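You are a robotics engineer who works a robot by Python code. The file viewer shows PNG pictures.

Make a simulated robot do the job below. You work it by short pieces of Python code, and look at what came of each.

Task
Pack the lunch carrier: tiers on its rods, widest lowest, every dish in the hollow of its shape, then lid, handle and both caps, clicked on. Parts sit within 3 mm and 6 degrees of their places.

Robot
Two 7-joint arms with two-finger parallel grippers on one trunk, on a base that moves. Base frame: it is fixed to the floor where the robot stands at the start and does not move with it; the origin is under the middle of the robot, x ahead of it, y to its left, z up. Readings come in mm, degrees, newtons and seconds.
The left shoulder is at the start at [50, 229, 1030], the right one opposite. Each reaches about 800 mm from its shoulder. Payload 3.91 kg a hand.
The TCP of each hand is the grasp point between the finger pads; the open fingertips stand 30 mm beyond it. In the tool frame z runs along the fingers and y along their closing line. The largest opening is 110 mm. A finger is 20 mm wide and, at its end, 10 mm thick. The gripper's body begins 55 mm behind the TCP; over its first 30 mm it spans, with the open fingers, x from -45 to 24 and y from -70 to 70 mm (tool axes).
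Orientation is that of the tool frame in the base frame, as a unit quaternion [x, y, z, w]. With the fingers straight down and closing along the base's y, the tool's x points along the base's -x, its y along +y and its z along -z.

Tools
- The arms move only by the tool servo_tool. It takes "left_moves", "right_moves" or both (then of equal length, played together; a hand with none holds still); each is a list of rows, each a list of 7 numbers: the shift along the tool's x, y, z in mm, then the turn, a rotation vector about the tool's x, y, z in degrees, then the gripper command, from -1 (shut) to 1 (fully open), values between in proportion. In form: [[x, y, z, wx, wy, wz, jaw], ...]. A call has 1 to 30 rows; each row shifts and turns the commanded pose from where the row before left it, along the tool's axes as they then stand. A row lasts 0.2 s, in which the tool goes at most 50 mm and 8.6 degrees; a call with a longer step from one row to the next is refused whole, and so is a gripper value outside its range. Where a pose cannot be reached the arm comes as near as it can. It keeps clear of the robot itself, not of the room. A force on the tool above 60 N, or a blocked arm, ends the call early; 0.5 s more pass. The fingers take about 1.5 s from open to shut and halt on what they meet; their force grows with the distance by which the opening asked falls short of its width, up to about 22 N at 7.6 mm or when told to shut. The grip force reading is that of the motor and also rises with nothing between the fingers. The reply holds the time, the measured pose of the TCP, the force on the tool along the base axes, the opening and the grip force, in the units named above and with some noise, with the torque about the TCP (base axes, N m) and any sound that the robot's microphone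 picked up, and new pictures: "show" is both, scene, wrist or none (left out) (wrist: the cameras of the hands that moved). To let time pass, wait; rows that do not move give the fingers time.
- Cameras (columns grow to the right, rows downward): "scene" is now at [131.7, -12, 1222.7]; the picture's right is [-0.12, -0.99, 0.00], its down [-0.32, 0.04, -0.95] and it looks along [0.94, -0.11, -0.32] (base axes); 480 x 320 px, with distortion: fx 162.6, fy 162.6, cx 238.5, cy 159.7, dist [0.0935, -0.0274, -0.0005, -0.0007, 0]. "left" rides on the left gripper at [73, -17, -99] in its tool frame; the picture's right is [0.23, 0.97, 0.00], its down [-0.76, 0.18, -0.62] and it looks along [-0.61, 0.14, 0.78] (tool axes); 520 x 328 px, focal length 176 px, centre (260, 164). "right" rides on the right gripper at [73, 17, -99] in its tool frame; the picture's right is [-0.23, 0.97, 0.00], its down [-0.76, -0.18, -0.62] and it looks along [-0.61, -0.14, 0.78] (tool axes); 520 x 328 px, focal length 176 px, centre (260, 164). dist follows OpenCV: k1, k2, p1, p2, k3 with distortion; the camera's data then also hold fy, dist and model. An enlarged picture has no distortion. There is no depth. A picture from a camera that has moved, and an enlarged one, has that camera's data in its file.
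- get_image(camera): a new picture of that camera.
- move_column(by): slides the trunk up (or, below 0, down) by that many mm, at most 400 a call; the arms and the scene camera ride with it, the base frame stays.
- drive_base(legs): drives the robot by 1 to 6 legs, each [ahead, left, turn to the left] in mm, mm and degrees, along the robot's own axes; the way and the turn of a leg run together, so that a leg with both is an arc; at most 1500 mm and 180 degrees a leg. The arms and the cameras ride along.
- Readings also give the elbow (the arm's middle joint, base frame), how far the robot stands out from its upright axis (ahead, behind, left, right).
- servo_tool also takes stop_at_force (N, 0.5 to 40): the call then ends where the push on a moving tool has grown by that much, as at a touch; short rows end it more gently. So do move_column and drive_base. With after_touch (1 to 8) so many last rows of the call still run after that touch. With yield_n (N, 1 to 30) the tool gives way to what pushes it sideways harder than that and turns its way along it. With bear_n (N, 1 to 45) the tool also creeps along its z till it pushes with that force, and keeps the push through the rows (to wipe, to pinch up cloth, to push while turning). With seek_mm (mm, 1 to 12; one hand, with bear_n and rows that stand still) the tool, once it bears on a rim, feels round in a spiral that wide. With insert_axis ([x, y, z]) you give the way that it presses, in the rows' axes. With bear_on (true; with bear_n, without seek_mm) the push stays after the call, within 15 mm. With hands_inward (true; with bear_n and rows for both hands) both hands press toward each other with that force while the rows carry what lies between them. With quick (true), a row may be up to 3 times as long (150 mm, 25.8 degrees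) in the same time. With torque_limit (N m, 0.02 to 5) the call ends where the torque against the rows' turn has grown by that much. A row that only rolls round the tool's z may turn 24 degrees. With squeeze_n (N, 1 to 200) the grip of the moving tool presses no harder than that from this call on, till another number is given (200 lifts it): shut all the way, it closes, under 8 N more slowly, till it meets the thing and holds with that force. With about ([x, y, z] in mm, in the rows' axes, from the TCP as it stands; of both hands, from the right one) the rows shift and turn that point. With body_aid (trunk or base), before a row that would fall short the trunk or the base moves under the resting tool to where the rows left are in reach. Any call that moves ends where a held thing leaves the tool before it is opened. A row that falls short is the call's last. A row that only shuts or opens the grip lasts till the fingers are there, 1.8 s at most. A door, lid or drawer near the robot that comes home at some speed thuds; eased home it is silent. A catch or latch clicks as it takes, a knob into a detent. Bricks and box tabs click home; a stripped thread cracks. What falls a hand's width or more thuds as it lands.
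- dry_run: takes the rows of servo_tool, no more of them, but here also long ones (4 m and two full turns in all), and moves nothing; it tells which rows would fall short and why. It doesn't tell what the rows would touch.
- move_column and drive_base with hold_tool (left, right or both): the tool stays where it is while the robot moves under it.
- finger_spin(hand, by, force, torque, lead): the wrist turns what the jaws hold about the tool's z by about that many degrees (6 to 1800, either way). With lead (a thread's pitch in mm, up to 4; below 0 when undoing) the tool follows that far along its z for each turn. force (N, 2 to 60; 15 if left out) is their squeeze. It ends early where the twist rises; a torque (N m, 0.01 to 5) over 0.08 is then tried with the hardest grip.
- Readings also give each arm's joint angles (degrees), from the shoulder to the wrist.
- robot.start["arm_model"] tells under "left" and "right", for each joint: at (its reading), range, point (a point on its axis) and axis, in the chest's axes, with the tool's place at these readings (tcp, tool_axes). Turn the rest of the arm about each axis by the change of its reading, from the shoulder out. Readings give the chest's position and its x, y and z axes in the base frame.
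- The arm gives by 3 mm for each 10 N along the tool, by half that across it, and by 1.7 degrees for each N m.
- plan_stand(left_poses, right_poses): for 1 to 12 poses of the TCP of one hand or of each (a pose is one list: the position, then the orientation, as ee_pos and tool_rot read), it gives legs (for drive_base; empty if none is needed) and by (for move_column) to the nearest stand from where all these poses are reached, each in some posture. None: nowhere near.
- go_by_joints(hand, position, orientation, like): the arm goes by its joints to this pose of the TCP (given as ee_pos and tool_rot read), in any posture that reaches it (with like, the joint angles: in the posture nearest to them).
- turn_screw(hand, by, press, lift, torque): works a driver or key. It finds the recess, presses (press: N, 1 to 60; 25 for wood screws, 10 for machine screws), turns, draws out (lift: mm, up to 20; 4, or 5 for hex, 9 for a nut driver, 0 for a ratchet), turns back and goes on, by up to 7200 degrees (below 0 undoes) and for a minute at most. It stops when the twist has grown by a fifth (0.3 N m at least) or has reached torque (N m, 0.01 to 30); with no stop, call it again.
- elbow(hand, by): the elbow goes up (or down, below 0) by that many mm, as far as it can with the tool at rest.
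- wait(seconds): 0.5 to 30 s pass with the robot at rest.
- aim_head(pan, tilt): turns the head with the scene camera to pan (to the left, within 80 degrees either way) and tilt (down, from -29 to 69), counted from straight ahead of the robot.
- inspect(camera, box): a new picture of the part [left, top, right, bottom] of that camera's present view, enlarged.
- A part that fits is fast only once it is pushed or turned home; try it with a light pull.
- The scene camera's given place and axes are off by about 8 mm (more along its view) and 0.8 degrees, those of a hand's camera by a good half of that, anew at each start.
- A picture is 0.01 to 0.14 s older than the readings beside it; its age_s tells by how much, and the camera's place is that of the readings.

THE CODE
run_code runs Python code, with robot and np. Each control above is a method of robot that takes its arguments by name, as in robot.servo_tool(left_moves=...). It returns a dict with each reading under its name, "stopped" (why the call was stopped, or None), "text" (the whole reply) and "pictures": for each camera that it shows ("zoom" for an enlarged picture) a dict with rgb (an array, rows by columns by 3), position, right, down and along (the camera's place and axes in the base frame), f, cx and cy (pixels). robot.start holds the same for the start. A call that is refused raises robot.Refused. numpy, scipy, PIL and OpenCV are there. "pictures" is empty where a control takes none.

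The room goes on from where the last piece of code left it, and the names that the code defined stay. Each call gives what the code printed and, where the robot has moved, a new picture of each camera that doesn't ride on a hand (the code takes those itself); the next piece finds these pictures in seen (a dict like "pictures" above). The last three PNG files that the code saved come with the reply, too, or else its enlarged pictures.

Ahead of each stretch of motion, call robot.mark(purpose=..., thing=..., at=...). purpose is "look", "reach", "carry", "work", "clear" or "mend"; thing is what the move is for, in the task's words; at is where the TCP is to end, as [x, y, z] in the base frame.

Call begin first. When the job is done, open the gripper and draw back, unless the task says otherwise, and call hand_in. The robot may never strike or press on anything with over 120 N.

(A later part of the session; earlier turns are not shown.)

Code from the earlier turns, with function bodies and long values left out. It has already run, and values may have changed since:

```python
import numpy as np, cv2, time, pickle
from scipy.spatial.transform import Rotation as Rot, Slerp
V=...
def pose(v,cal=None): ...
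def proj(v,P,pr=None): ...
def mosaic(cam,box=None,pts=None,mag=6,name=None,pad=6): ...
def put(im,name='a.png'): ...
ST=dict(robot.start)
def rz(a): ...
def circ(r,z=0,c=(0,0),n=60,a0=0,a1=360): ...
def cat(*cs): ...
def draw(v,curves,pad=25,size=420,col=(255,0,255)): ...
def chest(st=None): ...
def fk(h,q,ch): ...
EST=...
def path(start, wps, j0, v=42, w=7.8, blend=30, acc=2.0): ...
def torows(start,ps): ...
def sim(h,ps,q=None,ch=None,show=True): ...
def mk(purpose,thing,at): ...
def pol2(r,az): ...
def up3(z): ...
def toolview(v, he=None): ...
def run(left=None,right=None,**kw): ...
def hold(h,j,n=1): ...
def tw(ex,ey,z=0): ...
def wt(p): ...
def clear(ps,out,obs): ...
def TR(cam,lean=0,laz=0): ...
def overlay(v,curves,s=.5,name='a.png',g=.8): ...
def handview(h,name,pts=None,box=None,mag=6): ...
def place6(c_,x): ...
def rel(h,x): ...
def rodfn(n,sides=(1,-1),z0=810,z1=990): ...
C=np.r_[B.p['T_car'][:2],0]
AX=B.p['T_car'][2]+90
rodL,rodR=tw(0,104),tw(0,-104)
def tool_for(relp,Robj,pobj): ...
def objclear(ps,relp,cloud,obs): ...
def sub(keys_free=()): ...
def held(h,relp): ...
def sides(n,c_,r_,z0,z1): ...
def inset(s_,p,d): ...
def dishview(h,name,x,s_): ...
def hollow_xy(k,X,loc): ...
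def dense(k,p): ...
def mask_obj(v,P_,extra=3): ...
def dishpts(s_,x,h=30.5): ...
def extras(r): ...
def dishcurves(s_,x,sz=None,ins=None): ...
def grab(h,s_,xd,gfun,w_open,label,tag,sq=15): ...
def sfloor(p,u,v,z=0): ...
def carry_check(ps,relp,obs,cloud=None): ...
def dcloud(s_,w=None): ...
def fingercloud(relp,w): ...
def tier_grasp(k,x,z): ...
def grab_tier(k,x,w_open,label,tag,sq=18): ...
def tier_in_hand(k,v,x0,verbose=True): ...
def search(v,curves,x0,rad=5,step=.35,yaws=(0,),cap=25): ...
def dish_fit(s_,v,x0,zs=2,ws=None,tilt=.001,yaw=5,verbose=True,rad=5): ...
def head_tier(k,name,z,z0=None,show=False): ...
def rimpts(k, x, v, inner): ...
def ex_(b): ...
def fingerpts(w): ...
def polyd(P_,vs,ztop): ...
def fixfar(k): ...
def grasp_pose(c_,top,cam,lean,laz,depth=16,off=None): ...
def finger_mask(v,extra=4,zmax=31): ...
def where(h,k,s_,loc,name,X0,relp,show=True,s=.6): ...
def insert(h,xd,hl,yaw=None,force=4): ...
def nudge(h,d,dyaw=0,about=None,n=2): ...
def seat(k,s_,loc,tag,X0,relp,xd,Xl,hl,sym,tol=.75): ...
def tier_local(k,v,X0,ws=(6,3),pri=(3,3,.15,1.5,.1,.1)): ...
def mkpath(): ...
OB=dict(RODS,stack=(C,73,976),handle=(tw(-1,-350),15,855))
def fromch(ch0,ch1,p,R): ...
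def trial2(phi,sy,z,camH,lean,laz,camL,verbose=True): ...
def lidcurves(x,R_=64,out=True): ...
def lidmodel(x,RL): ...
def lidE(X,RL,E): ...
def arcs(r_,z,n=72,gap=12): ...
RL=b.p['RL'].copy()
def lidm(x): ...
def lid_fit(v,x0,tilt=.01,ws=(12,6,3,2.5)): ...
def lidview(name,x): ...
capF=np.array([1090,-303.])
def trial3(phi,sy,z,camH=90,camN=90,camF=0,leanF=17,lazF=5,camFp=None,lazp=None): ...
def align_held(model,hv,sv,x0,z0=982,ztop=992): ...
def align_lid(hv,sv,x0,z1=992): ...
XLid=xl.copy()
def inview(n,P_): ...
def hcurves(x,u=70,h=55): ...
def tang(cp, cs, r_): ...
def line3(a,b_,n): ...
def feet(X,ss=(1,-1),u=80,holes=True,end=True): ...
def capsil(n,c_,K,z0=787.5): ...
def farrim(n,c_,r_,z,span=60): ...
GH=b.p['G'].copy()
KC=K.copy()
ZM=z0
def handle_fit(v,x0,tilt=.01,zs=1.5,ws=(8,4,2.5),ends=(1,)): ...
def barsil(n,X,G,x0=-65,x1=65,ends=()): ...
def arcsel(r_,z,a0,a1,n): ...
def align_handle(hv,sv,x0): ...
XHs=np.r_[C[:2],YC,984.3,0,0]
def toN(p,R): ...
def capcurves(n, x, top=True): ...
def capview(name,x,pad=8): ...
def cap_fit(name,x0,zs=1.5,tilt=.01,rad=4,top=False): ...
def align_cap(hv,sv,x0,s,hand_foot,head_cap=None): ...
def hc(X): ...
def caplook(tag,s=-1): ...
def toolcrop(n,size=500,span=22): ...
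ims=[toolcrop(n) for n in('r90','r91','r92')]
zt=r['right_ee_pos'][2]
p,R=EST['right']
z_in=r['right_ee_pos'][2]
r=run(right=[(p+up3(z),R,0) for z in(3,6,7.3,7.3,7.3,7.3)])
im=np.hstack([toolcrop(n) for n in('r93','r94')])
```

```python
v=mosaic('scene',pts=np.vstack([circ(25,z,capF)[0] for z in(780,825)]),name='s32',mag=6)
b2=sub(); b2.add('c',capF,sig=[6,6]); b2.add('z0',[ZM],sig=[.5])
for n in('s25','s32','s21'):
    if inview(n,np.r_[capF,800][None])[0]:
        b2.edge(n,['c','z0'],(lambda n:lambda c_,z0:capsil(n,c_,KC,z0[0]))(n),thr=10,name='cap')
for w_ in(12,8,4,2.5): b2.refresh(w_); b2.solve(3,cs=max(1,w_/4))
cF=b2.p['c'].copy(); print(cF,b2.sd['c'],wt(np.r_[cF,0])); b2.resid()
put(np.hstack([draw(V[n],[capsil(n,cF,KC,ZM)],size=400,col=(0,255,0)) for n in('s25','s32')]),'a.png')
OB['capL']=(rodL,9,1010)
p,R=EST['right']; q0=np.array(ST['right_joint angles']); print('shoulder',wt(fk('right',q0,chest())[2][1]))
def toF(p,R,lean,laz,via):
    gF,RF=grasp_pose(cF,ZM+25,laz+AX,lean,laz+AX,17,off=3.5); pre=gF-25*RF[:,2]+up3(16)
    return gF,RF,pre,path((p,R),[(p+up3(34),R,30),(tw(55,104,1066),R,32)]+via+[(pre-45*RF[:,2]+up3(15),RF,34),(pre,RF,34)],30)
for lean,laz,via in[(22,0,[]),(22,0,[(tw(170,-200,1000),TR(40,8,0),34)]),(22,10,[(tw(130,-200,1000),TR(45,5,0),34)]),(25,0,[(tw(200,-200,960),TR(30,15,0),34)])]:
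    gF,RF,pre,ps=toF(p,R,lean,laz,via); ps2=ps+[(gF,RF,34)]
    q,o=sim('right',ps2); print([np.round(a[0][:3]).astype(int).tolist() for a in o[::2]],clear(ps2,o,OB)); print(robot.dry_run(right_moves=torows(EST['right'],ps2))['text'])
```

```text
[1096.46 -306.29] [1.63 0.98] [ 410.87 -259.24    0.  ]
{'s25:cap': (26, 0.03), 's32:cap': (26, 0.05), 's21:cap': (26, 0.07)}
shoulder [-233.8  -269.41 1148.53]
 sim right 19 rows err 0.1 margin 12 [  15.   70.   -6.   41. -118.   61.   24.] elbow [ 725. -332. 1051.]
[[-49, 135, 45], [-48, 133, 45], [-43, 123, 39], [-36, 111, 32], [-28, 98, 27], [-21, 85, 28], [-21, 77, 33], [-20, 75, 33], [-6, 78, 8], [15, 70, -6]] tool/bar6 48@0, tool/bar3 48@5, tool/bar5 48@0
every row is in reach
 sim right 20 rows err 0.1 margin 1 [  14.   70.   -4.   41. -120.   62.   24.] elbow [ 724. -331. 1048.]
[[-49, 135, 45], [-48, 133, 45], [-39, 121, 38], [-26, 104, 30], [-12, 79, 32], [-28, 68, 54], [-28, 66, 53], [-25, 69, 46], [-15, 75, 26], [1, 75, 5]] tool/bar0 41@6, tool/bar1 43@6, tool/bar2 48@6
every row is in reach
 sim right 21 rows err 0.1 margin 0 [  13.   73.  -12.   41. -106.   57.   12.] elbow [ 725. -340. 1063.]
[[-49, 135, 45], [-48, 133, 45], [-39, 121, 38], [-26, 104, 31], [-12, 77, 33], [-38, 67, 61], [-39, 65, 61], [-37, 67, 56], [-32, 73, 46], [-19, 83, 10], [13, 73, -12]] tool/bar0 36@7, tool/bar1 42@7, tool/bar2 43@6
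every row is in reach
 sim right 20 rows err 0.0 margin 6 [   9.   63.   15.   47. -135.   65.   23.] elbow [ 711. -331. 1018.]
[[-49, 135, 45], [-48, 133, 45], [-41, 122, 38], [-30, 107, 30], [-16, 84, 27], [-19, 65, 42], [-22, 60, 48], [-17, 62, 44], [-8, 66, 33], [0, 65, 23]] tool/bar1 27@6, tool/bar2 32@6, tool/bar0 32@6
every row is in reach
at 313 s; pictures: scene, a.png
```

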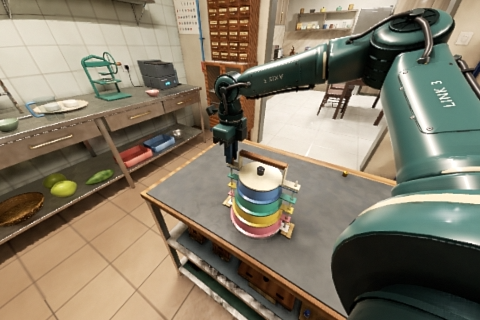

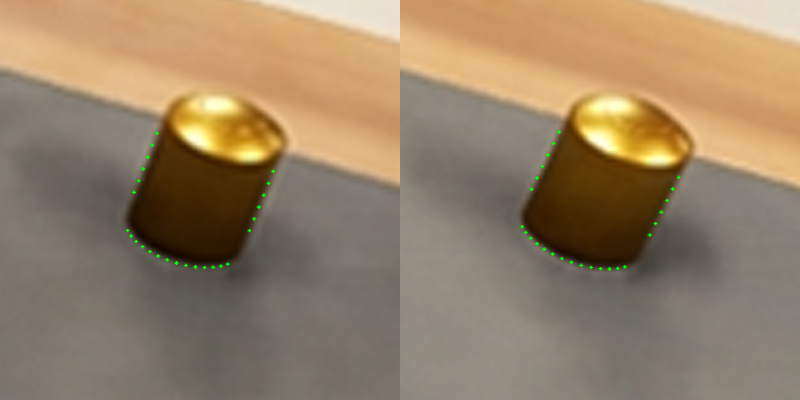

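```python
for lean,lp in[(17,90),(17,110),(15,100),(17,0),(17,180)]:
    gF,RF,pre,ps=toF(p,R,lean,0,[]); ps2=ps+[(gF,RF,34)]
    gP,RP=grasp_pose(rodR,984.5+25,lp+AX,lean,lp+AX,17,off=3.0)
    ps3=path((gF,RF),[(gF+up3(50)-pol2(15,AX),RF,0),(tw(90,-150,1065),TR(lp*.85,lean,lp*.85),0),(gP+up3(45),RP,0),(gP,RP,0)],0)
    q,o=sim('right',ps2,show=False); q2,o2=sim('right',ps3,q,show=False); print(lean,lp,np.round(q),np.round(q2),'j4max',max(a[0][3] for a in o2).round(),clear(ps3,o2,OB))
    al=ps2+ps3; al=al[len(al)%2-1::2] if len(al)%2 else al[1::2]
    print('   ',robot.dry_run(right_moves=torows(EST['right'],al))['text'])
```

```text
17 90 [-66. 110.  -3.  45. -27.  37.  12.] [ 14. 143. -33. 137. -47.  34. -20.] j4max 137.0 tool/bar0 47@16, tool/bar1 62@16, tool/rodR 73@16
    right hand would fall short: row 10 (row 10: joint 1 at its end (1 is at the shoulder); short by 21.0 mm and 0.0 degrees; another posture of the arm reaches the last pose; with body_aid the robot looks for a place from which the rows are in reach)
17 110 [-66. 110.  -3.  45. -27.  37.  12.] [ 19. 135. -34. 133. -48.  44. -40.] j4max 133.0 tool/bar0 45@18, tool/bar1 59@18, tool/rodR 73@18
    right hand would fall short: row 10 (row 10: joint 1 at its end (1 is at the shoulder); short by 21.0 mm and 0.0 degrees; another posture of the arm reaches the last pose; with body_aid the robot looks for a place from which the rows are in reach)
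15 100 [-66. 111.  -6.  44. -22.  39.  10.] [ 13. 142. -32. 134. -44.  38. -32.] j4max 134.0 tool/bar0 45@17, tool/bar1 59@17, tool/rodR 73@17
    every row is in reach
17 0 [-66. 110.  -3.  45. -27.  37.  12.] [  0. 146. -11. 140. -73.  48. 108.] j4max 140.0 tool/bar1 32@15, tool/bar0 32@15, tool/bar2 33@15
    every row is in reach
17 180 [-66. 110.  -3.  45. -27.  37.  12.] [ 12. 114. -16. 119. -54.  78. -98.] j4max 119.0 tool/bar1 32@26, tool/bar0 32@26, tool/bar2 33@26
    right hand would fall short: row 10 (row 10: joint 1 at its end (1 is at the shoulder); short by 20.0 mm and 0.0 degrees; another posture of the arm reaches the last pose; with body_aid the robot looks for a place from which the rows are in reach)
at 313 s; pictures: scene
```

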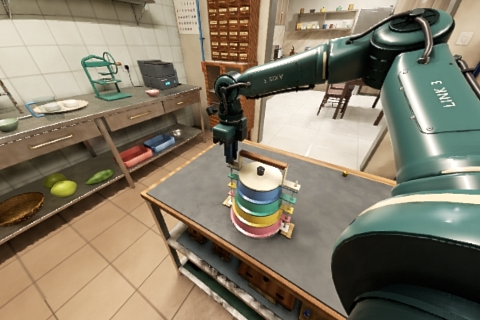

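```python
for lean,lp,via in[(18,110,[(tw(190,-190,960),TR(35,10,0),34)]),(18,110,[(tw(220,-220,930),TR(25,12,0),34)]),(20,110,[(tw(190,-190,960),TR(35,10,0),34)]),(20,120,[(tw(220,-200,940),TR(30,14,0),34)]),(22,115,[]),(22,125,[(tw(240,-150,950),TR(30,15,0),34)])]:
    gF,RF,pre,ps=toF(p,R,lean,0,via); ps2=ps+[(gF,RF,34)]
    gP,RP=grasp_pose(rodR,984.5+25,lp+AX,lean,lp+AX,17,off=3.0)
    ps3=path((gF,RF),[(gF+up3(50)-pol2(15,AX),RF,0),(tw(90,-150,1065),TR(lp*.85,lean,lp*.85),0),(gP+up3(45),RP,0),(gP,RP,0)],0)
    q,o=sim('right',ps2,show=False); q2,o2=sim('right',ps3,q,show=False); print(lean,lp,len(ps),np.round(q),np.round(q2),'j4max',max(a[0][3] for a in o2).round(),clear(ps2,o,OB),'|',clear(ps3,o2,OB))
    print('   ',robot.dry_run(right_moves=torows(EST['right'],ps2))['text'][:120])
    al=ps2+ps3; al=al[len(al)%2-1::2] if len(al)%2==0 else al[::2]
    al=(ps2+ps3)[::-2][::-1]
    print('   ',robot.dry_run(right_moves=torows(EST['right'],al))['text'][:120])
```

```text
18 110 19 [  27.   66.   -3.   32. -128.   67.   16.] [-32.  69.  55. 133. -84. 101. -15.] j4max 133.0 tool/bar1 28@6, tool/bar0 31@6, tool/bar2 34@6 | tool/bar0 46@18, tool/bar1 60@18, tool/rodR 73@18
    every row is in reach
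    every row is in reach
18 110 19 [  27.   66.   -5.   32. -126.   67.   16.] [-33.  69.  56. 133. -84. 100. -15.] j4max 133.0 tool/bar1 27@6, tool/bar2 31@5, tool/bar0 33@6 | tool/bar0 46@18, tool/bar1 60@18, tool/rodR 73@18
    every row is in reach
    every row is in reach
20 110 19 [  20.   66.    2.   37. -128.   66.   19.] [-31.  67.  56. 133. -84. 100. -16.] j4max 133.0 tool/bar1 28@6, tool/bar0 32@6, tool/bar2 34@6 | tool/bar0 48@18, tool/bar1 62@18, tool/rodR 73@18
    every row is in reach
    every row is in reach
20 120 19 [  20.   66.    1.   37. -127.   66.   19.] [-33.  69.  56. 130. -81. 100. -27.] j4max 130.0 tool/bar1 29@6, tool/bar2 32@6, tool/bar3 34@5 | tool/bar0 46@19, tool/bar1 59@19, tool/rodR 73@19
    every row is in reach
    every row is in reach
22 115 18 [  15.   70.   -6.   41. -118.   61.   24.] [-40.  68.  62. 131. -80.  96. -23.] j4max 131.0 tool/bar6 48@0, tool/bar3 48@5, tool/bar5 48@0 | tool/bar0 49@18, tool/bar1 63@18, tool/rodR 73@18
    every row is in reach
    every row is in reach
22 125 18 [  14.   69.   -1.   41. -123.   63.   23.] [-37.  69.  59. 129. -78.  98. -34.] j4max 129.0 tool/bar3 36@5, tool/bar2 38@5, tool/bar4 41@5 | tool/bar0 47@19, tool/bar1 59@19, tool/bar2 72@19
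    every row is in reach
    every row is in reach
at 313 s; pictures: scene
```

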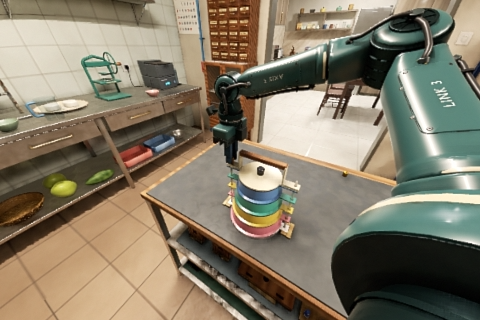

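```python
mk('clear','near cap',p+up3(40)); r=run(right=hold('right',30))
p,R=EST['right']; LEAN=20
gF,RF,pre,ps=toF(p,R,LEAN,0,[(tw(205,-190,975),TR(35,10,0),34)]); mk('reach','far cap',gF)
if carry_check(ps+[(gF,RF,34)],None,OB):
    r=run(right=ps); print(r['right_elbow'])
    xc=np.r_[cF,0,ZM,0,0]; v=capview('r95',xc,14); overlay(v,[capcurves('r95',xc)],s=1.5)
    u=mosaic('scene',pts=np.vstack([circ(125,z,C[:2])[0] for z in(900,1050)]),name='s95',mag=6); overlay(u,[],s=1.4,name='b.png')
```

```text
right t=313.9 p=[755.6, 123.0, 1025.6] F=[0.5, 1.1, 0.3] M=[0.0, 0.02, 0.01] w=30.4 g=0.1 q=[-50, 135, 45, 94, -63, 74, 10]
   tcp [ 755.3  123.1 1025.9] off [ 0.4 -0.3  3.3] [ 0.03 -0.05  0.01]
 sim right 19 rows err 0.1 margin 5 [  21.   66.    2.   37. -129.   66.   19.] elbow [ 728. -314. 1037.]
tool/bar1 40@6, tool/bar0 40@6, tool/bar2 40@5 | j2 [135, 135, 132, 127, 120, 113, 104, 94, 81, 71, 66, 65, 65, 67, 70, 72, 70, 69, 65]
 dry: every row is in reach
right t=317.9 p=[1080.9, -303.3, 862.2] F=[-0.7, -0.4, 0.5] M=[0.03, 0.01, 0.03] w=33.2 g=0.1 q=[9, 74, 0, 48, -116, 68, 26]
   tcp [1081.7 -304.2  860.9] off [ 0.3 -0.6 -2.7] [-0.03  0.25  0.34]
[722.2, -346.8, 1068.7]
at 318 s; pictures: scene, a.png, b.png
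```

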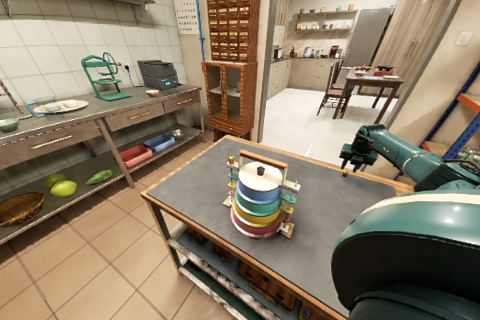

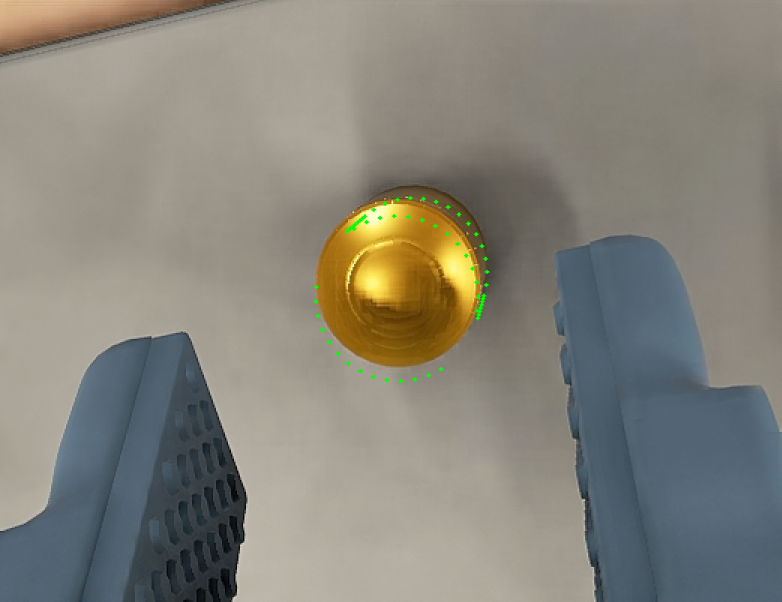

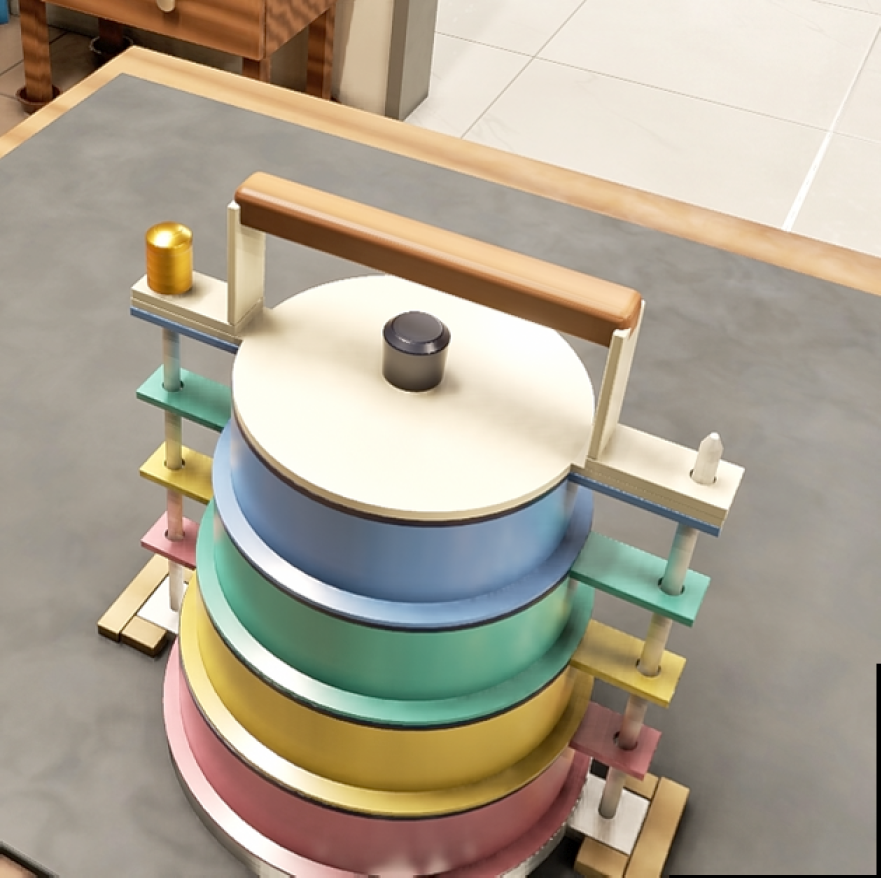

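```python
xc=cap_fit('r95',xc,zs=.3,rad=4)
g,Rg=grasp_pose(xc,xc[3]+25,AX,LEAN,AX,17,off=2.5); mk('reach','far cap',g)
r=run(right=path(EST['right'],[(g,Rg,31)],33,v=22))
v=capview('r96',xc); xc=cap_fit('r96',xc,zs=.3); rc=rel('right',xc); p,R=EST['right']; tip=p+30*R[:,2]; print(rc[0],'tip-cap',rz(-AX)@(tip-xc[[0,1,3]])); overlay(v,[capcurves('r96',xc)],s=1.2)
dd=rz(-AX)@(tip-xc[[0,1,3]])
if abs(dd[0]-2.5)<3 and abs(dd[1])<2.5 and 5.5<dd[2]<11:
    mk('work','grip the far cap',g); r=run(right=hold('right',0),squeeze_n=200)
    p,R=EST['right']; xc[:2]+=R[:2,1]*((p-xc[[0,1,3]])@R[:,1])
    v=capview('r97',xc); xc=cap_fit('r97',xc,zs=.3,rad=3); relC=rel('right',xc); print(relC[0],'tip-cap',rz(-AX)@(p+30*R[:,2]-xc[[0,1,3]])); overlay(v,[capcurves('r97',xc)],s=1.2,name='b.png')
```

```text
fit [1097.84, -306.86, -0.0, 787.73, 0.0, -0.0] n [40] / 44 med 0.11
right t=318.9 p=[1090.3, -303.7, 825.6] F=[0.5, -0.8, -0.7] M=[0.01, 0.01, -0.01] w=31.5 g=0.0 q=[21, 69, -7, 37, -121, 64, 21]
   tcp [1091.2 -304.4  824.4] off [1.  1.2 0.5] [ 0.01 -0.14 -0.21]
fit [1097.39, -306.1, -0.0, 787.91, 0.0, -0.0] n [39] / 44 med 0.24
[-6.52  0.63 36.5 ] tip-cap [3.89 0.61 8.35]
right t=319.7 p=[1090.3, -303.7, 825.8] F=[-0.1, 0.2, 0.2] M=[0.03, -0.05, -0.02] w=17.0 g=22.2 q=[21, 69, -7, 37, -121, 64, 21]
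   tcp [1091.1 -304.3  824.6] off [-0.   0.   0.2] [-0.04 -0.03  0.  ]
fit [1097.43, -305.42, -0.0, 787.95, 0.0, -0.0] n [22] / 44 med 0.20
[-6.62 -0.05 36.61] tip-cap [ 3.94 -0.06  8.49]
at 320 s; pictures: scene, a.png, b.png
```

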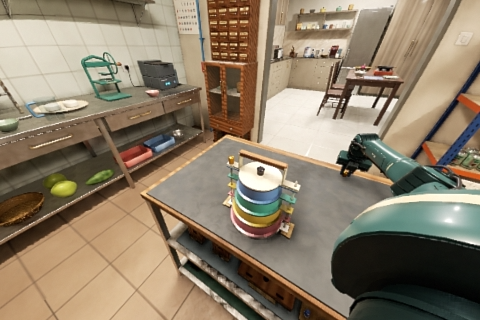

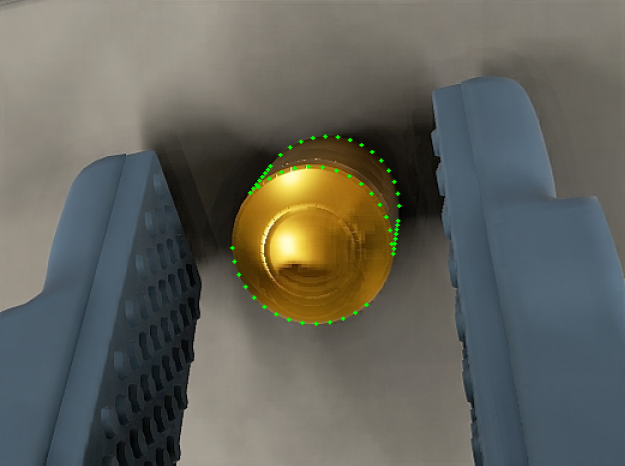

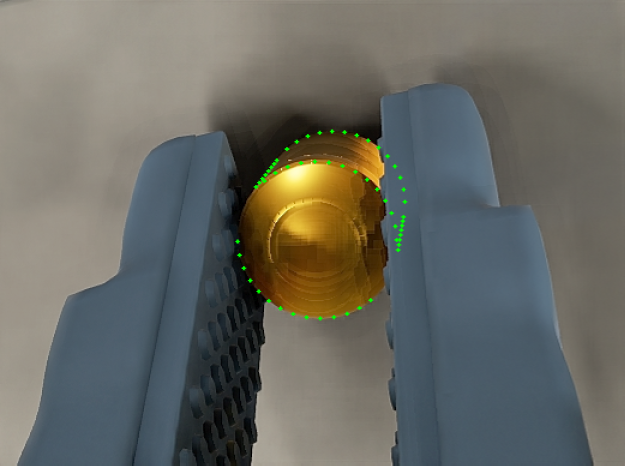

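```python
p,R=EST['right']; LP=105
pt,Rt=tool_for(relC,rz(LP),np.r_[rodR[:2],1010.5]); mk('carry','far cap',pt-up3(26))
ps=path((p,R),[(p+up3(55)-pol2(15,AX),R,0),(tw(75,-150,1066),TR(LP-14,LEAN,LP-14),0),(pt+up3(26)+pol2(8,AX-60),Rt,0),(pt,Rt,0)],0)
fc=np.array([(a,s*t,z) for a in(-10,10) for s in(1,-1) for t,z in((9,30),(19,30),(23,13),(9,13),(23,-20))],float)
cl=np.vstack([np.vstack([circ(9,z,n=8)[0] for z in(0,25)]),(fc-relC[0])@relC[1]])
oc=objclear(ps,relC,cl,OB); print(oc)
if carry_check(ps+[(pt-up3(30),Rt,0)],relC,OB) and min(oc[:-2])>13:
    r=run(right=ps); print(r['right_elbow'])
    xc=held('right',relC)
    v=handview('right','r98',box=[180,40,350,210]); xc=cap_fit('r98',xc,zs=.2,rad=2); print(rel('right',xc)[0])
    overlay(v,[capcurves('r98',xc),feet(XHs),barsil('r98',XHs,GH,ends=(1,))],s=.9)
    v=mosaic('scene',pts=np.vstack([circ(125,z,C[:2])[0] for z in(900,1075)]),name='s98',mag=6); overlay(v,[capcurves('s98',xc),feet(XHs)],s=1.4,name='b.png')
```

```text
[378, 369, 348, 321, 295, 270, 245, 222, 199, 172, 148, 125, 104, 80, 57, 35, 19, 9]
 sim right 19 rows err 0.0 margin 7 [-38.  67.  60. 134. -85.  97. -11.] elbow [ 668. -416. 1061.]
tool/bar0 46@18, tool/bar1 61@18, tool/rodR 69@18 | j2 [70, 76, 79, 73, 69, 66, 64, 62, 62, 61, 61, 62, 63, 65, 67, 70, 71, 70, 67]
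 dry: every row is in reach
right t=323.8 p=[718.6, -88.4, 1048.6] F=[0.3, -0.8, -0.2] M=[-0.02, 0.01, 0.0] w=17.0 g=21.6 q=[-39, 71, 67, 133, -79, 99, -9]
   tcp [ 720.4  -88.7 1047.7] off [ 0.8 -0.7  0.5] [ 0.14 -0.08  0.11]
[677.9, -410.7, 1077.0]
fit [719.9, -82.2, 105.11, 1011.06, 0.14, -0.08] n [23] / 44 med 0.06
[-6.59 -0.02 36.62]
at 324 s; pictures: scene, a.png, b.png
```

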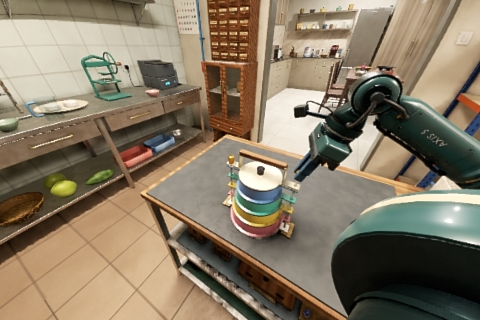

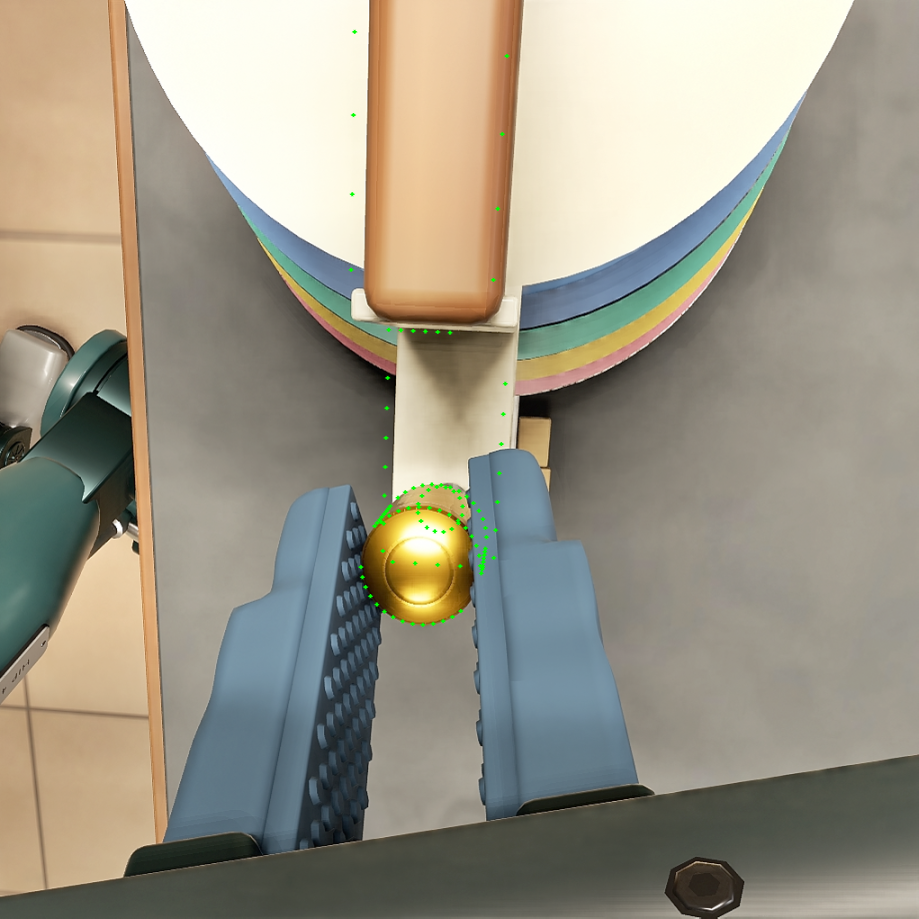

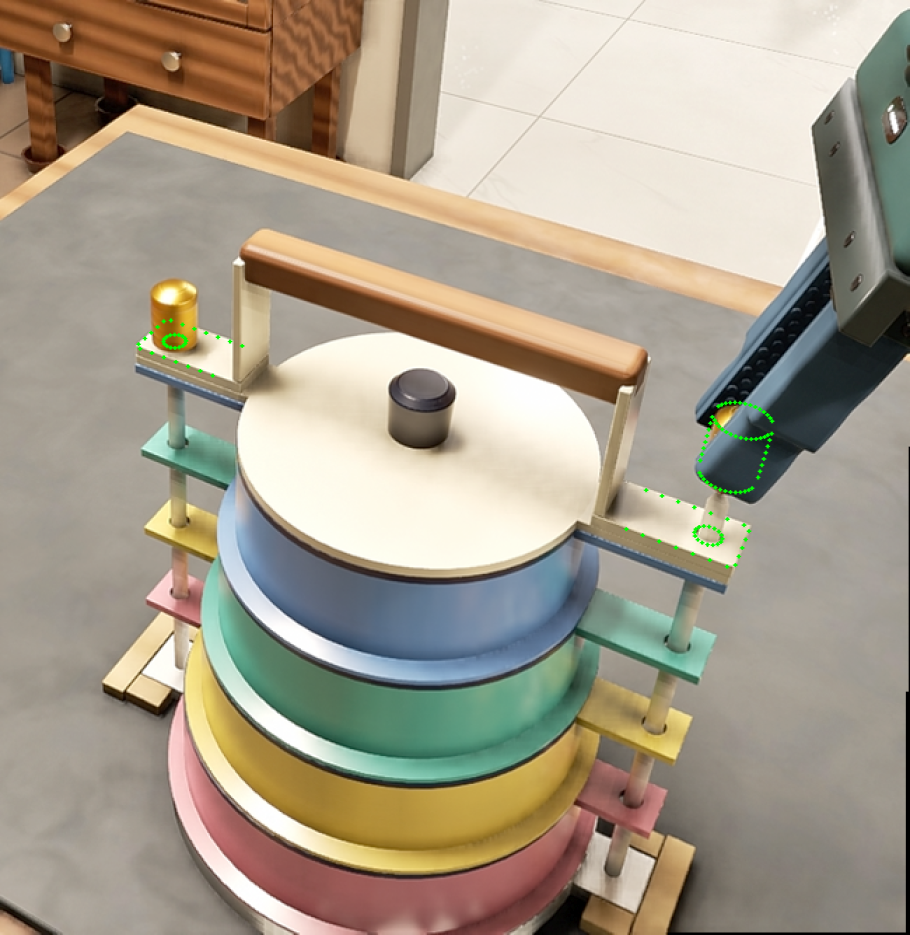

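```python
def align_capR(hv,x0):
    b=sub(); b.add('X',x0,sig=[5,5,.001,5,.05,.05]); b.add('XH',[737.8,20.9,-100.16,984.52,0,0],sig=[.3,.3,.15,.5,.05,.05]); b.add('XL',XLid,sig=[.6,.6,.3,.6,.05,.05])
    V[hv].pop('adj',None); b.view(hv); b.pri['v_'+hv]=(np.zeros(6),np.array([1.5,1.5,1.5,.15,.15,.15]))
    b.edge(hv,['X'],lambda X:capcurves(hv,X,False),thr=8,name='cap')
    hfR=cat(line3((78,11.04,0),(96,11.04,0),8),line3((78,-11.04,0),(98,-11.04,0),8))
    hm=lambda X:cat(place6(hfR,X),barsil(hv,X,GH,35,65,ends=(1,)))
    lm=lambda X:place6(cat(arcsel(RL[0],0,20,55,12),arcsel(RL[0],0,-55,-15,12)),X)
    b.edge(hv,['XH'],hm,thr=8,name='handle'); b.edge(hv,['XL'],lm,thr=8,name='lid')
    for sv in('s95','s98'):
        b.edge(sv,['XH'],(lambda sv:lambda X:cat(barsil(sv,X,GH,-60,60),place6(cat(line3((80,11.04,0),(97,11.04,0),6),line3((-115.1,-9,0),(-115.1,9,0),5),line3((115.1,-9,0),(115.1,9,0),5)),X)))(sv),thr=12,name='handle')
        b.edge(sv,['XL'],lambda X:place6(cat(arcsel(RL[0],0,40,70,8),arcsel(RL[0],0,150,165,4)),X),thr=12,name='lid')
        b.edge(sv,['T_car','half','rr'],rodfn(sv,z0=810,z1=965),thr=10,name='rod')
    for w_ in(20,12,6,4,2.5): b.refresh(w_,only=None if w_<10 else [hv]) if w_<10 else (b.refresh(6),b.refresh(w_,only=[hv])); b.solve(3,cs=max(1,w_/4))
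    b.show(['X','v_']); b.resid(); print('offset to rod',b.p['X'][:2]-rodR[:2],'table',rz(-AX)[:2,:2]@(b.p['X'][:2]-rodR[:2]))
    V[hv]['adj']=b.p['v_'+hv].copy()
    overlay(V[hv],[capcurves(hv,b.p['X']),hm(b.p['XH']),lm(b.p['XL'])],s=.9)
    return b
b=align_capR('r98',xc)
```

```text
X [719.6, -82.32, 105.11, 1011.89, 0.14, -0.08] +- [0.38, 0.26, 0.0, 1.02, 0.05, 0.05]
XH [737.86, 20.74, -100.14, 984.56, 0.01, 0.0] +- [0.25, 0.14, 0.1, 0.36, 0.05, 0.05]
XL [738.17, 21.55, -100.1, 979.66, -0.0, 0.15] +- [0.28, 0.18, 0.3, 0.38, 0.05, 0.05]
v_r98 [-1.07, 0.18, 0.51, -0.15, 0.02, 0.01] +- [0.37, 0.36, 0.45, 0.13, 0.09, 0.11]
v_s95 [-0.16, 0.12, 0.01, 0.01, 0.0, 0.0] +- [0.53, 0.5, 0.54, 0.05, 0.05, 0.05]
v_s98 [-0.18, 0.07, -0.04, 0.01, 0.0, -0.0] +- [0.53, 0.5, 0.54, 0.05, 0.05, 0.05]
{'r98:cap': (20, 1.06), 'r98:handle': (50, 0.09), 'r98:lid': (23, 0.09), 's95:handle': (46, 0.06), 's95:lid': (10, 0.24), 's95:rod': (41, 0.26), 's98:handle': (46, 0.05), 's98:lid': (10, 0.35), 's98:rod': (41, 0.28)}
offset to rod [ 0.53 -0.73] table [ 0.65 -0.63]
at 324 s; pictures: a.png
```

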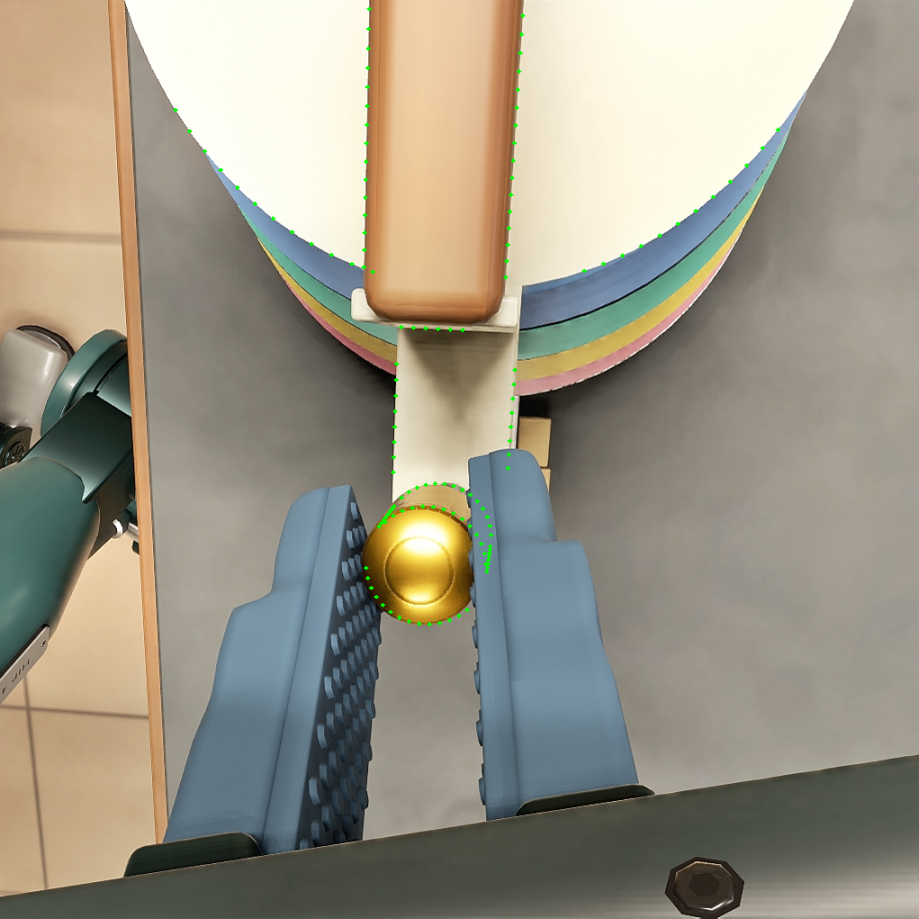

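```python
b.blocks=[k for k in b.blocks if k['name']!='r98:cap']
hfR=cat(line3((78,11.04,0),(96,11.04,0),8),line3((78,-11.04,0),(98,-11.04,0),8))
for k in b.blocks:
    if k['name']=='r98:handle': k['edge']=('r98',lambda X:cat(place6(hfR,X),barsil('r98',X,GH,35,65)))+k['edge'][2:]
for w_ in(4,2.5,2.5): b.refresh(w_); b.solve(3,cs=1)
b.show(['XH','XL','v_r98']); b.resid()
a=b.p['v_r98']; V['r98'].pop('adj',None); cp=pose(V['r98'])[0]; Ra=Rot.from_rotvec(np.radians(a[3:])).as_matrix()
cw=cp+a[:3]+Ra@(xc[[0,1,3]]-cp); V['r98']['adj']=a.copy(); Xc=xc.copy(); Xc[[0,1,3]]=cw
print('cap',cw,'offset to rod',cw[:2]-rodR[:2])
overlay(V['r98'],[capcurves('r98',Xc),barsil('r98',b.p['XH'],GH,35,65,ends=(1,)),place6(hfR,b.p['XH']),place6(arcs(RL[0],0),b.p['XL'])],s=.9)
```

```text
XH [737.84, 20.86, -100.14, 984.57, -0.0, 0.0] +- [0.25, 0.16, 0.1, 0.36, 0.05, 0.05]
XL [738.04, 21.2, -100.1, 979.71, 0.01, 0.15] +- [0.29, 0.24, 0.3, 0.38, 0.05, 0.05]
v_r98 [-1.21, -0.6, 0.44, -0.02, 0.01, 0.01] +- [0.38, 0.52, 0.46, 0.14, 0.09, 0.11]
{'r98:handle': (45, 0.11), 'r98:lid': (23, 0.09), 's95:handle': (46, 0.06), 's95:lid': (10, 0.05), 's95:rod': (39, 0.22), 's98:handle': (46, 0.04), 's98:lid': (10, 0.09), 's98:rod': (42, 0.25)}
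cap [ 718.66  -82.85 1011.51] offset to rod [-0.41 -1.26]
at 324 s; pictures: a.png
```

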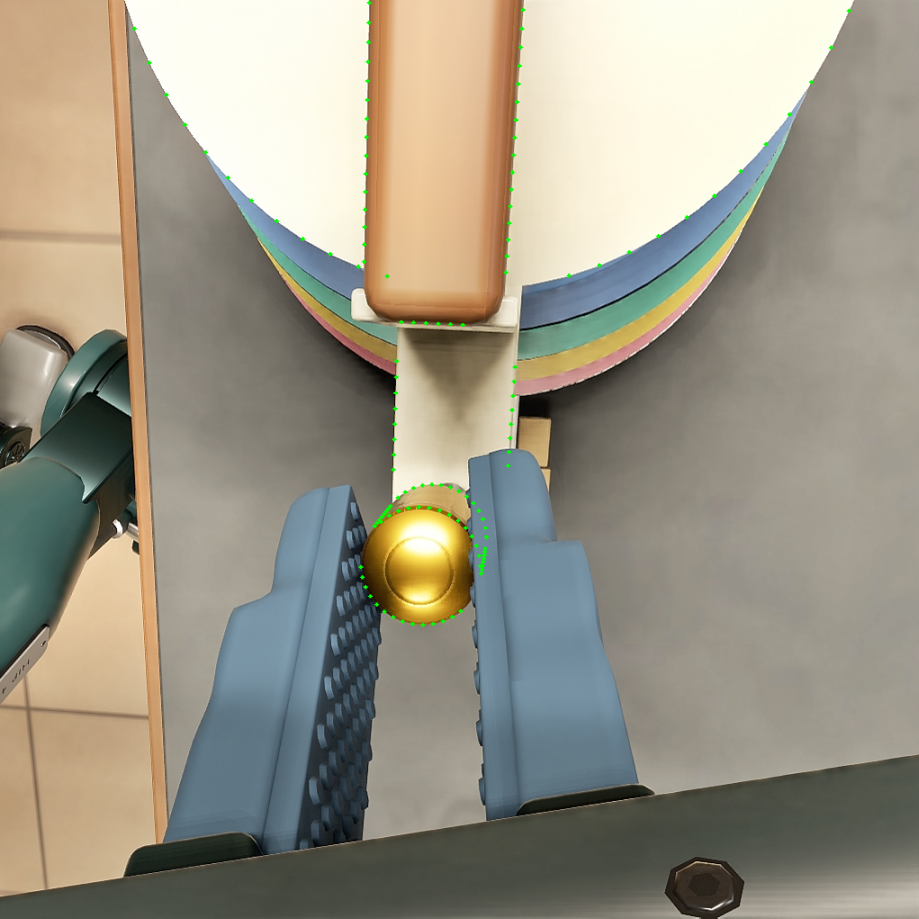

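```python
p,R=EST['right']; d=np.array([.43,1.35,0]); zc=cw[2]; pseat=p+d+up3(984.5-zc); z_hov=ST['right_ee_pos'][2]
mk('carry','far cap',pseat)
r=run(right=[(p+d+up3(z-zc),R,0) for z in(1008.5,1005,1002,999,996,993,990.5,988,986,984,982.5)],stop_at_force=5)
print('cap foot z by readings',zc+r['right_ee_pos'][2]-z_hov)
def caplook2(tag):
    v=handview('right','r'+tag,box=[200,70,330,200])
    u=mosaic('scene',pts=np.vstack([circ(35,z,rodR[:2])[0] for z in(965,1035)]),name='s'+tag,mag=6)
    im=np.hstack([toolcrop('r98'),toolcrop('r'+tag)])
    for y in range(50,500,50): im[y,::4]=(0,255,0)
    put(np.hstack([im,draw(u,[(np.vstack([circ(24,z,rodR[:2],n=2)[0] for z in(968,1030)]),)],size=500,pad=0,col=(0,255,0))]),'a.png')
caplook2('99')
```

```text
STOPPED: stopped in row 11 (right hand): the force on the tool changed by as much as was asked; the comm
right t=326.5 p=[720.4, -86.5, 1024.2] F=[-0.2, -0.4, 0.7] M=[0.02, -0.03, 0.0] w=17.0 g=21.8 q=[-42, 69, 65, 134, -83, 95, -11]
   tcp [ 719.8  -87.  1024.5] off [-1.   0.3  5.8] [ 0.04 -0.05 -0.01]
cap foot z by readings 987.1138118556905
at 326 s; pictures: scene, a.png
```

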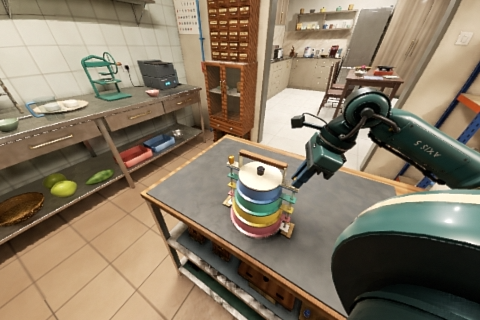

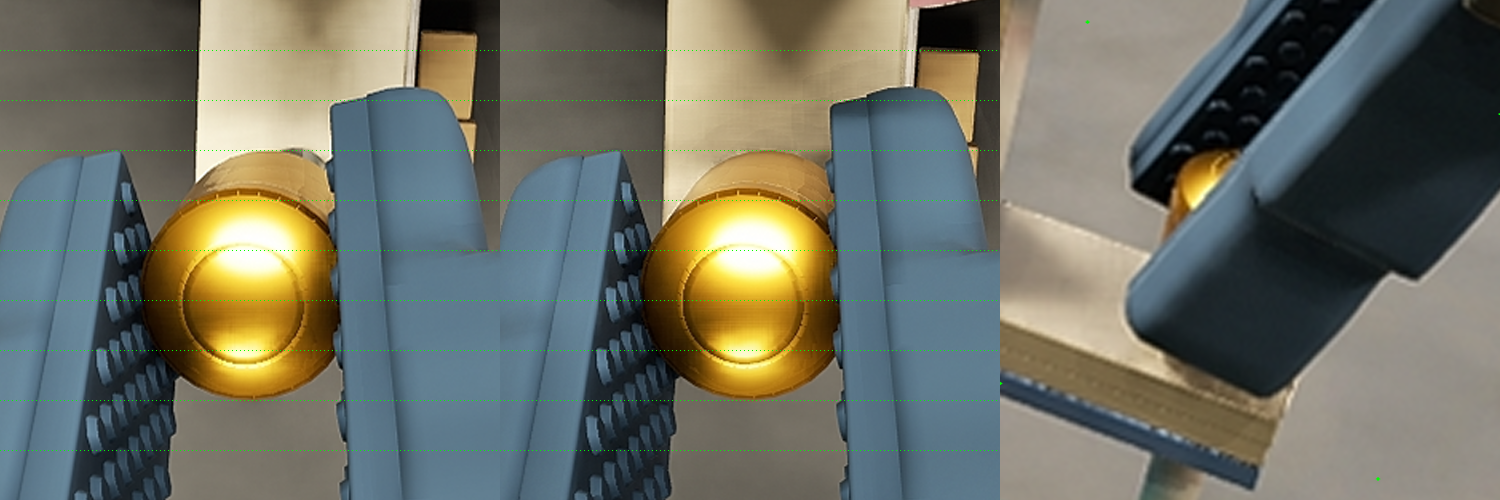

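```python
p,R=EST['right']; zt=r['right_ee_pos'][2]; mk('work','press the far cap home',p-up3(2))
r=run(right=[(p-up3(z),R,0) for z in(1.5,3,4.5,6,7.5,8.5)],stop_at_force=18)
print(r['text'][r['text'].find('head pan'):]); print('dz',r['right_ee_pos'][2]-zt)
caplook2('100')
```

```text
extra: {'heard': 'snap'}
right t=327.9 p=[720.0, -87.0, 1024.1] F=[-0.8, -2.1, 17.0] M=[0.05, 0.09, 0.01] w=17.1 g=22.7 q=[-42, 69, 64, 134, -83, 95, -12]
   tcp [ 720.3  -87.7 1022.3] off [ 0.4 -0.6  6.3] [ 0.41 -0.16 -0.01]
head pan, tilt: [-34.9, 35.1]
heard: snap
dz -0.10000000000013642
at 328 s; pictures: scene, a.png
```

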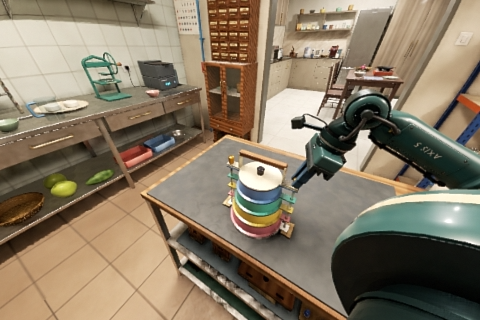

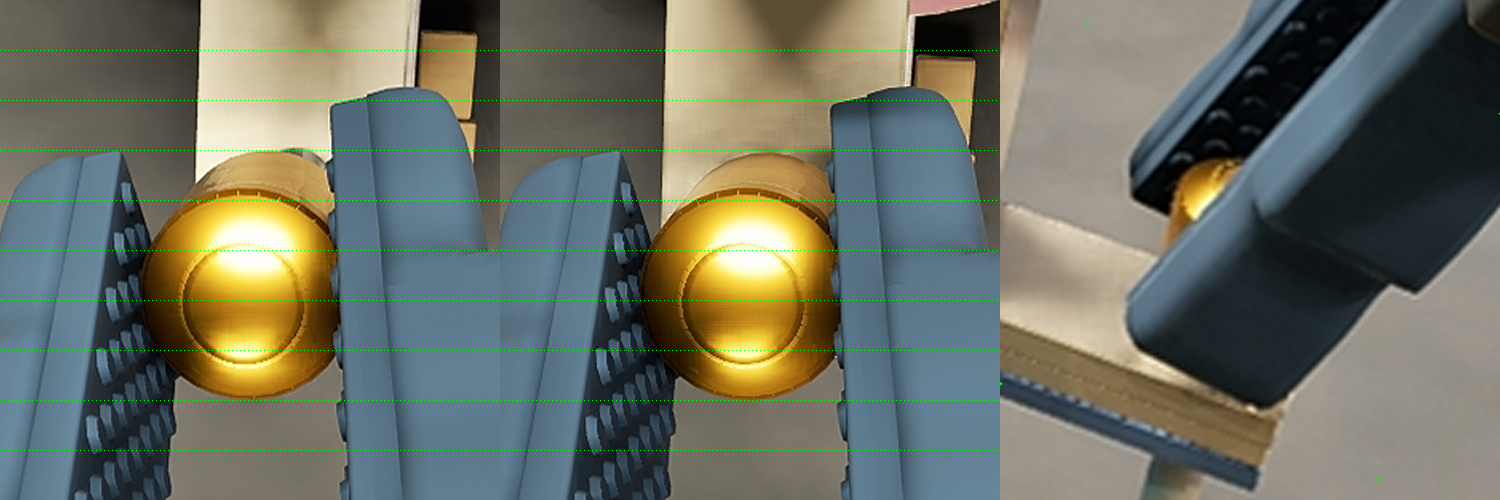

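```python
p,R=EST['right']; mk('work','light pull on the far cap',p+up3(1)); z_in=r['right_ee_pos'][2]
r=run(right=[(p+up3(z),R,0) for z in(3.5,7,9,9,9,9)])
print(r['text'][r['text'].find('head pan'):]); print('dz',r['right_ee_pos'][2]-z_in)
caplook2('101')
```

```text
extra: {'heard': 'pop'}
right t=329.3 p=[721.5, -86.1, 1026.7] F=[0.6, 0.9, 0.1] M=[-0.01, 0.01, 0.02] w=17.0 g=22.1 q=[-42, 69, 65, 134, -83, 96, -11]
   tcp [ 719.5  -86.3 1025.6] off [-0.8  1.4 -5.6] [-0.36  0.17 -0.16]
head pan, tilt: [-34.9, 35.1]
heard: pop
dz 2.6000000000001364
at 329 s; pictures: scene, a.png
```

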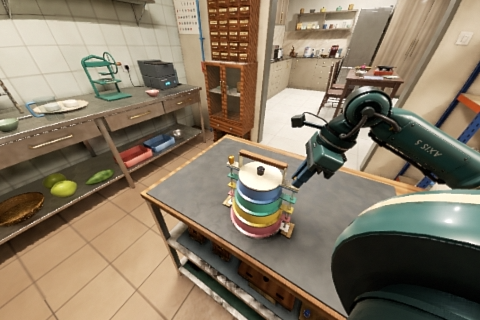

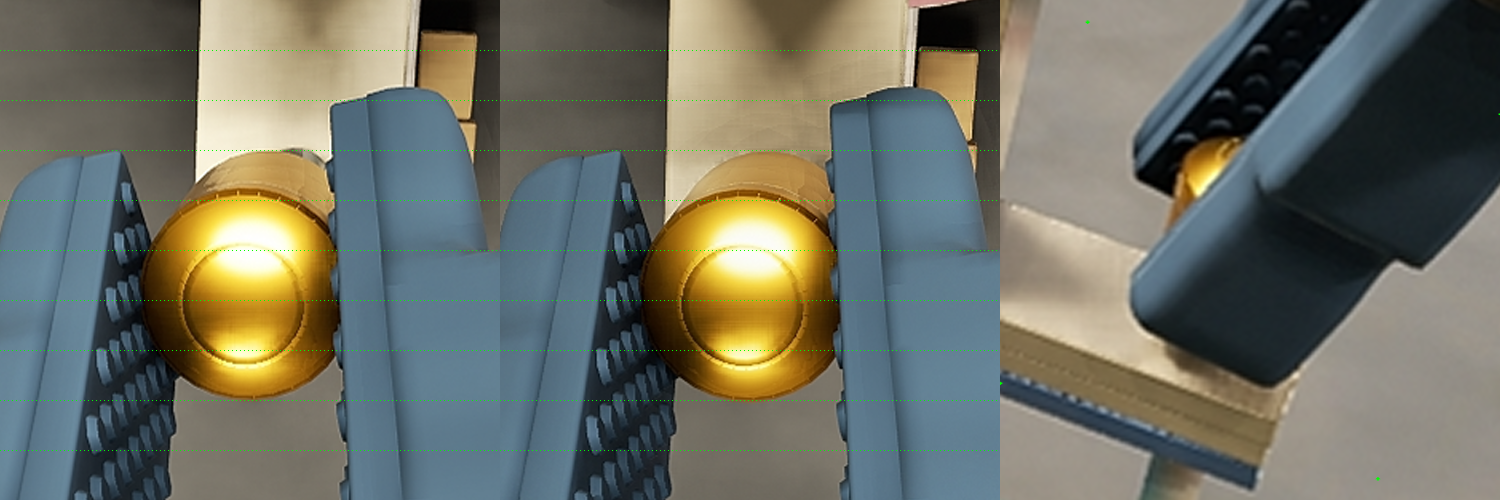

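```python
p,R=EST['right']; mk('mend','far cap',p-up3(2.5)); z_free=r['right_ee_pos'][2]
r=run(right=path((p,R),[(p+up3(18),R,0)],0,v=10))
print(r['text'][r['text'].find('head pan'):])
xc=held('right',relC); v=handview('right','r102',box=[180,40,350,210]); xc=cap_fit('r102',xc,zs=.2,rad=2); print(rel('right',xc)[0])
XHk=b.p['XH'].copy(); XLk=b.p['XL'].copy()
def rod_offset(hv,xc):
    b=sub(); b.add('XH',XHk,sig=[.05]*6); b.add('XL',XLk,sig=[.05]*6); V[hv].pop('adj',None); b.view(hv)
    b.edge(hv,['XH'],lambda X:cat(place6(hfR,X),barsil(hv,X,GH,35,65)),thr=8,name='handle')
    b.edge(hv,['XL'],lambda X:place6(cat(arcsel(RL[0],0,20,55,12),arcsel(RL[0],0,-55,-15,12)),X),thr=8,name='lid')
    for w_ in(18,10,5,2.5): b.refresh(w_); b.solve(3,cs=max(1,w_/4))
    a=b.p['v_'+hv]; b.resid(); cp=pose(V[hv])[0]; cw=cp+a[:3]+Rot.from_rotvec(np.radians(a[3:])).as_matrix()@(xc[[0,1,3]]-cp); V[hv]['adj']=a.copy()
    Xc=xc.copy(); Xc[[0,1,3]]=cw; print('adj',a,'cap',cw,'offset to rod',cw[:2]-rodR[:2])
    overlay(V[hv],[capcurves(hv,Xc),barsil(hv,XHk,GH,35,65,ends=(1,)),place6(hfR,XHk),place6(arcs(RL[0],0),XLk)],s=.8); return cw
cw=rod_offset('r102',xc)
```

```text
right t=330.3 p=[719.0, -87.4, 1043.8] F=[0.1, 0.3, 0.3] M=[-0.01, 0.02, 0.01] w=17.0 g=22.3 q=[-40, 71, 66, 133, -80, 98, -10]
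   tcp [ 721.3  -86.  1044.1] off [1.8 0.3 0.5] [-0.14 -0.12  0.1 ]
head pan, tilt: [-34.9, 35.1]
fit [720.9, -79.63, 105.03, 1007.48, 0.08, -0.24] n [23] / 44 med 0.09
[-6.69 -0.03 36.55]
{'r102:handle': (44, 0.07), 'r102:lid': (23, 0.15)}
adj [-1.18 -1.03 -0.35  0.    0.04  0.  ] cap [ 719.62  -80.67 1007.14] offset to rod [0.55 0.92]
at 330 s; pictures: scene, a.png
```

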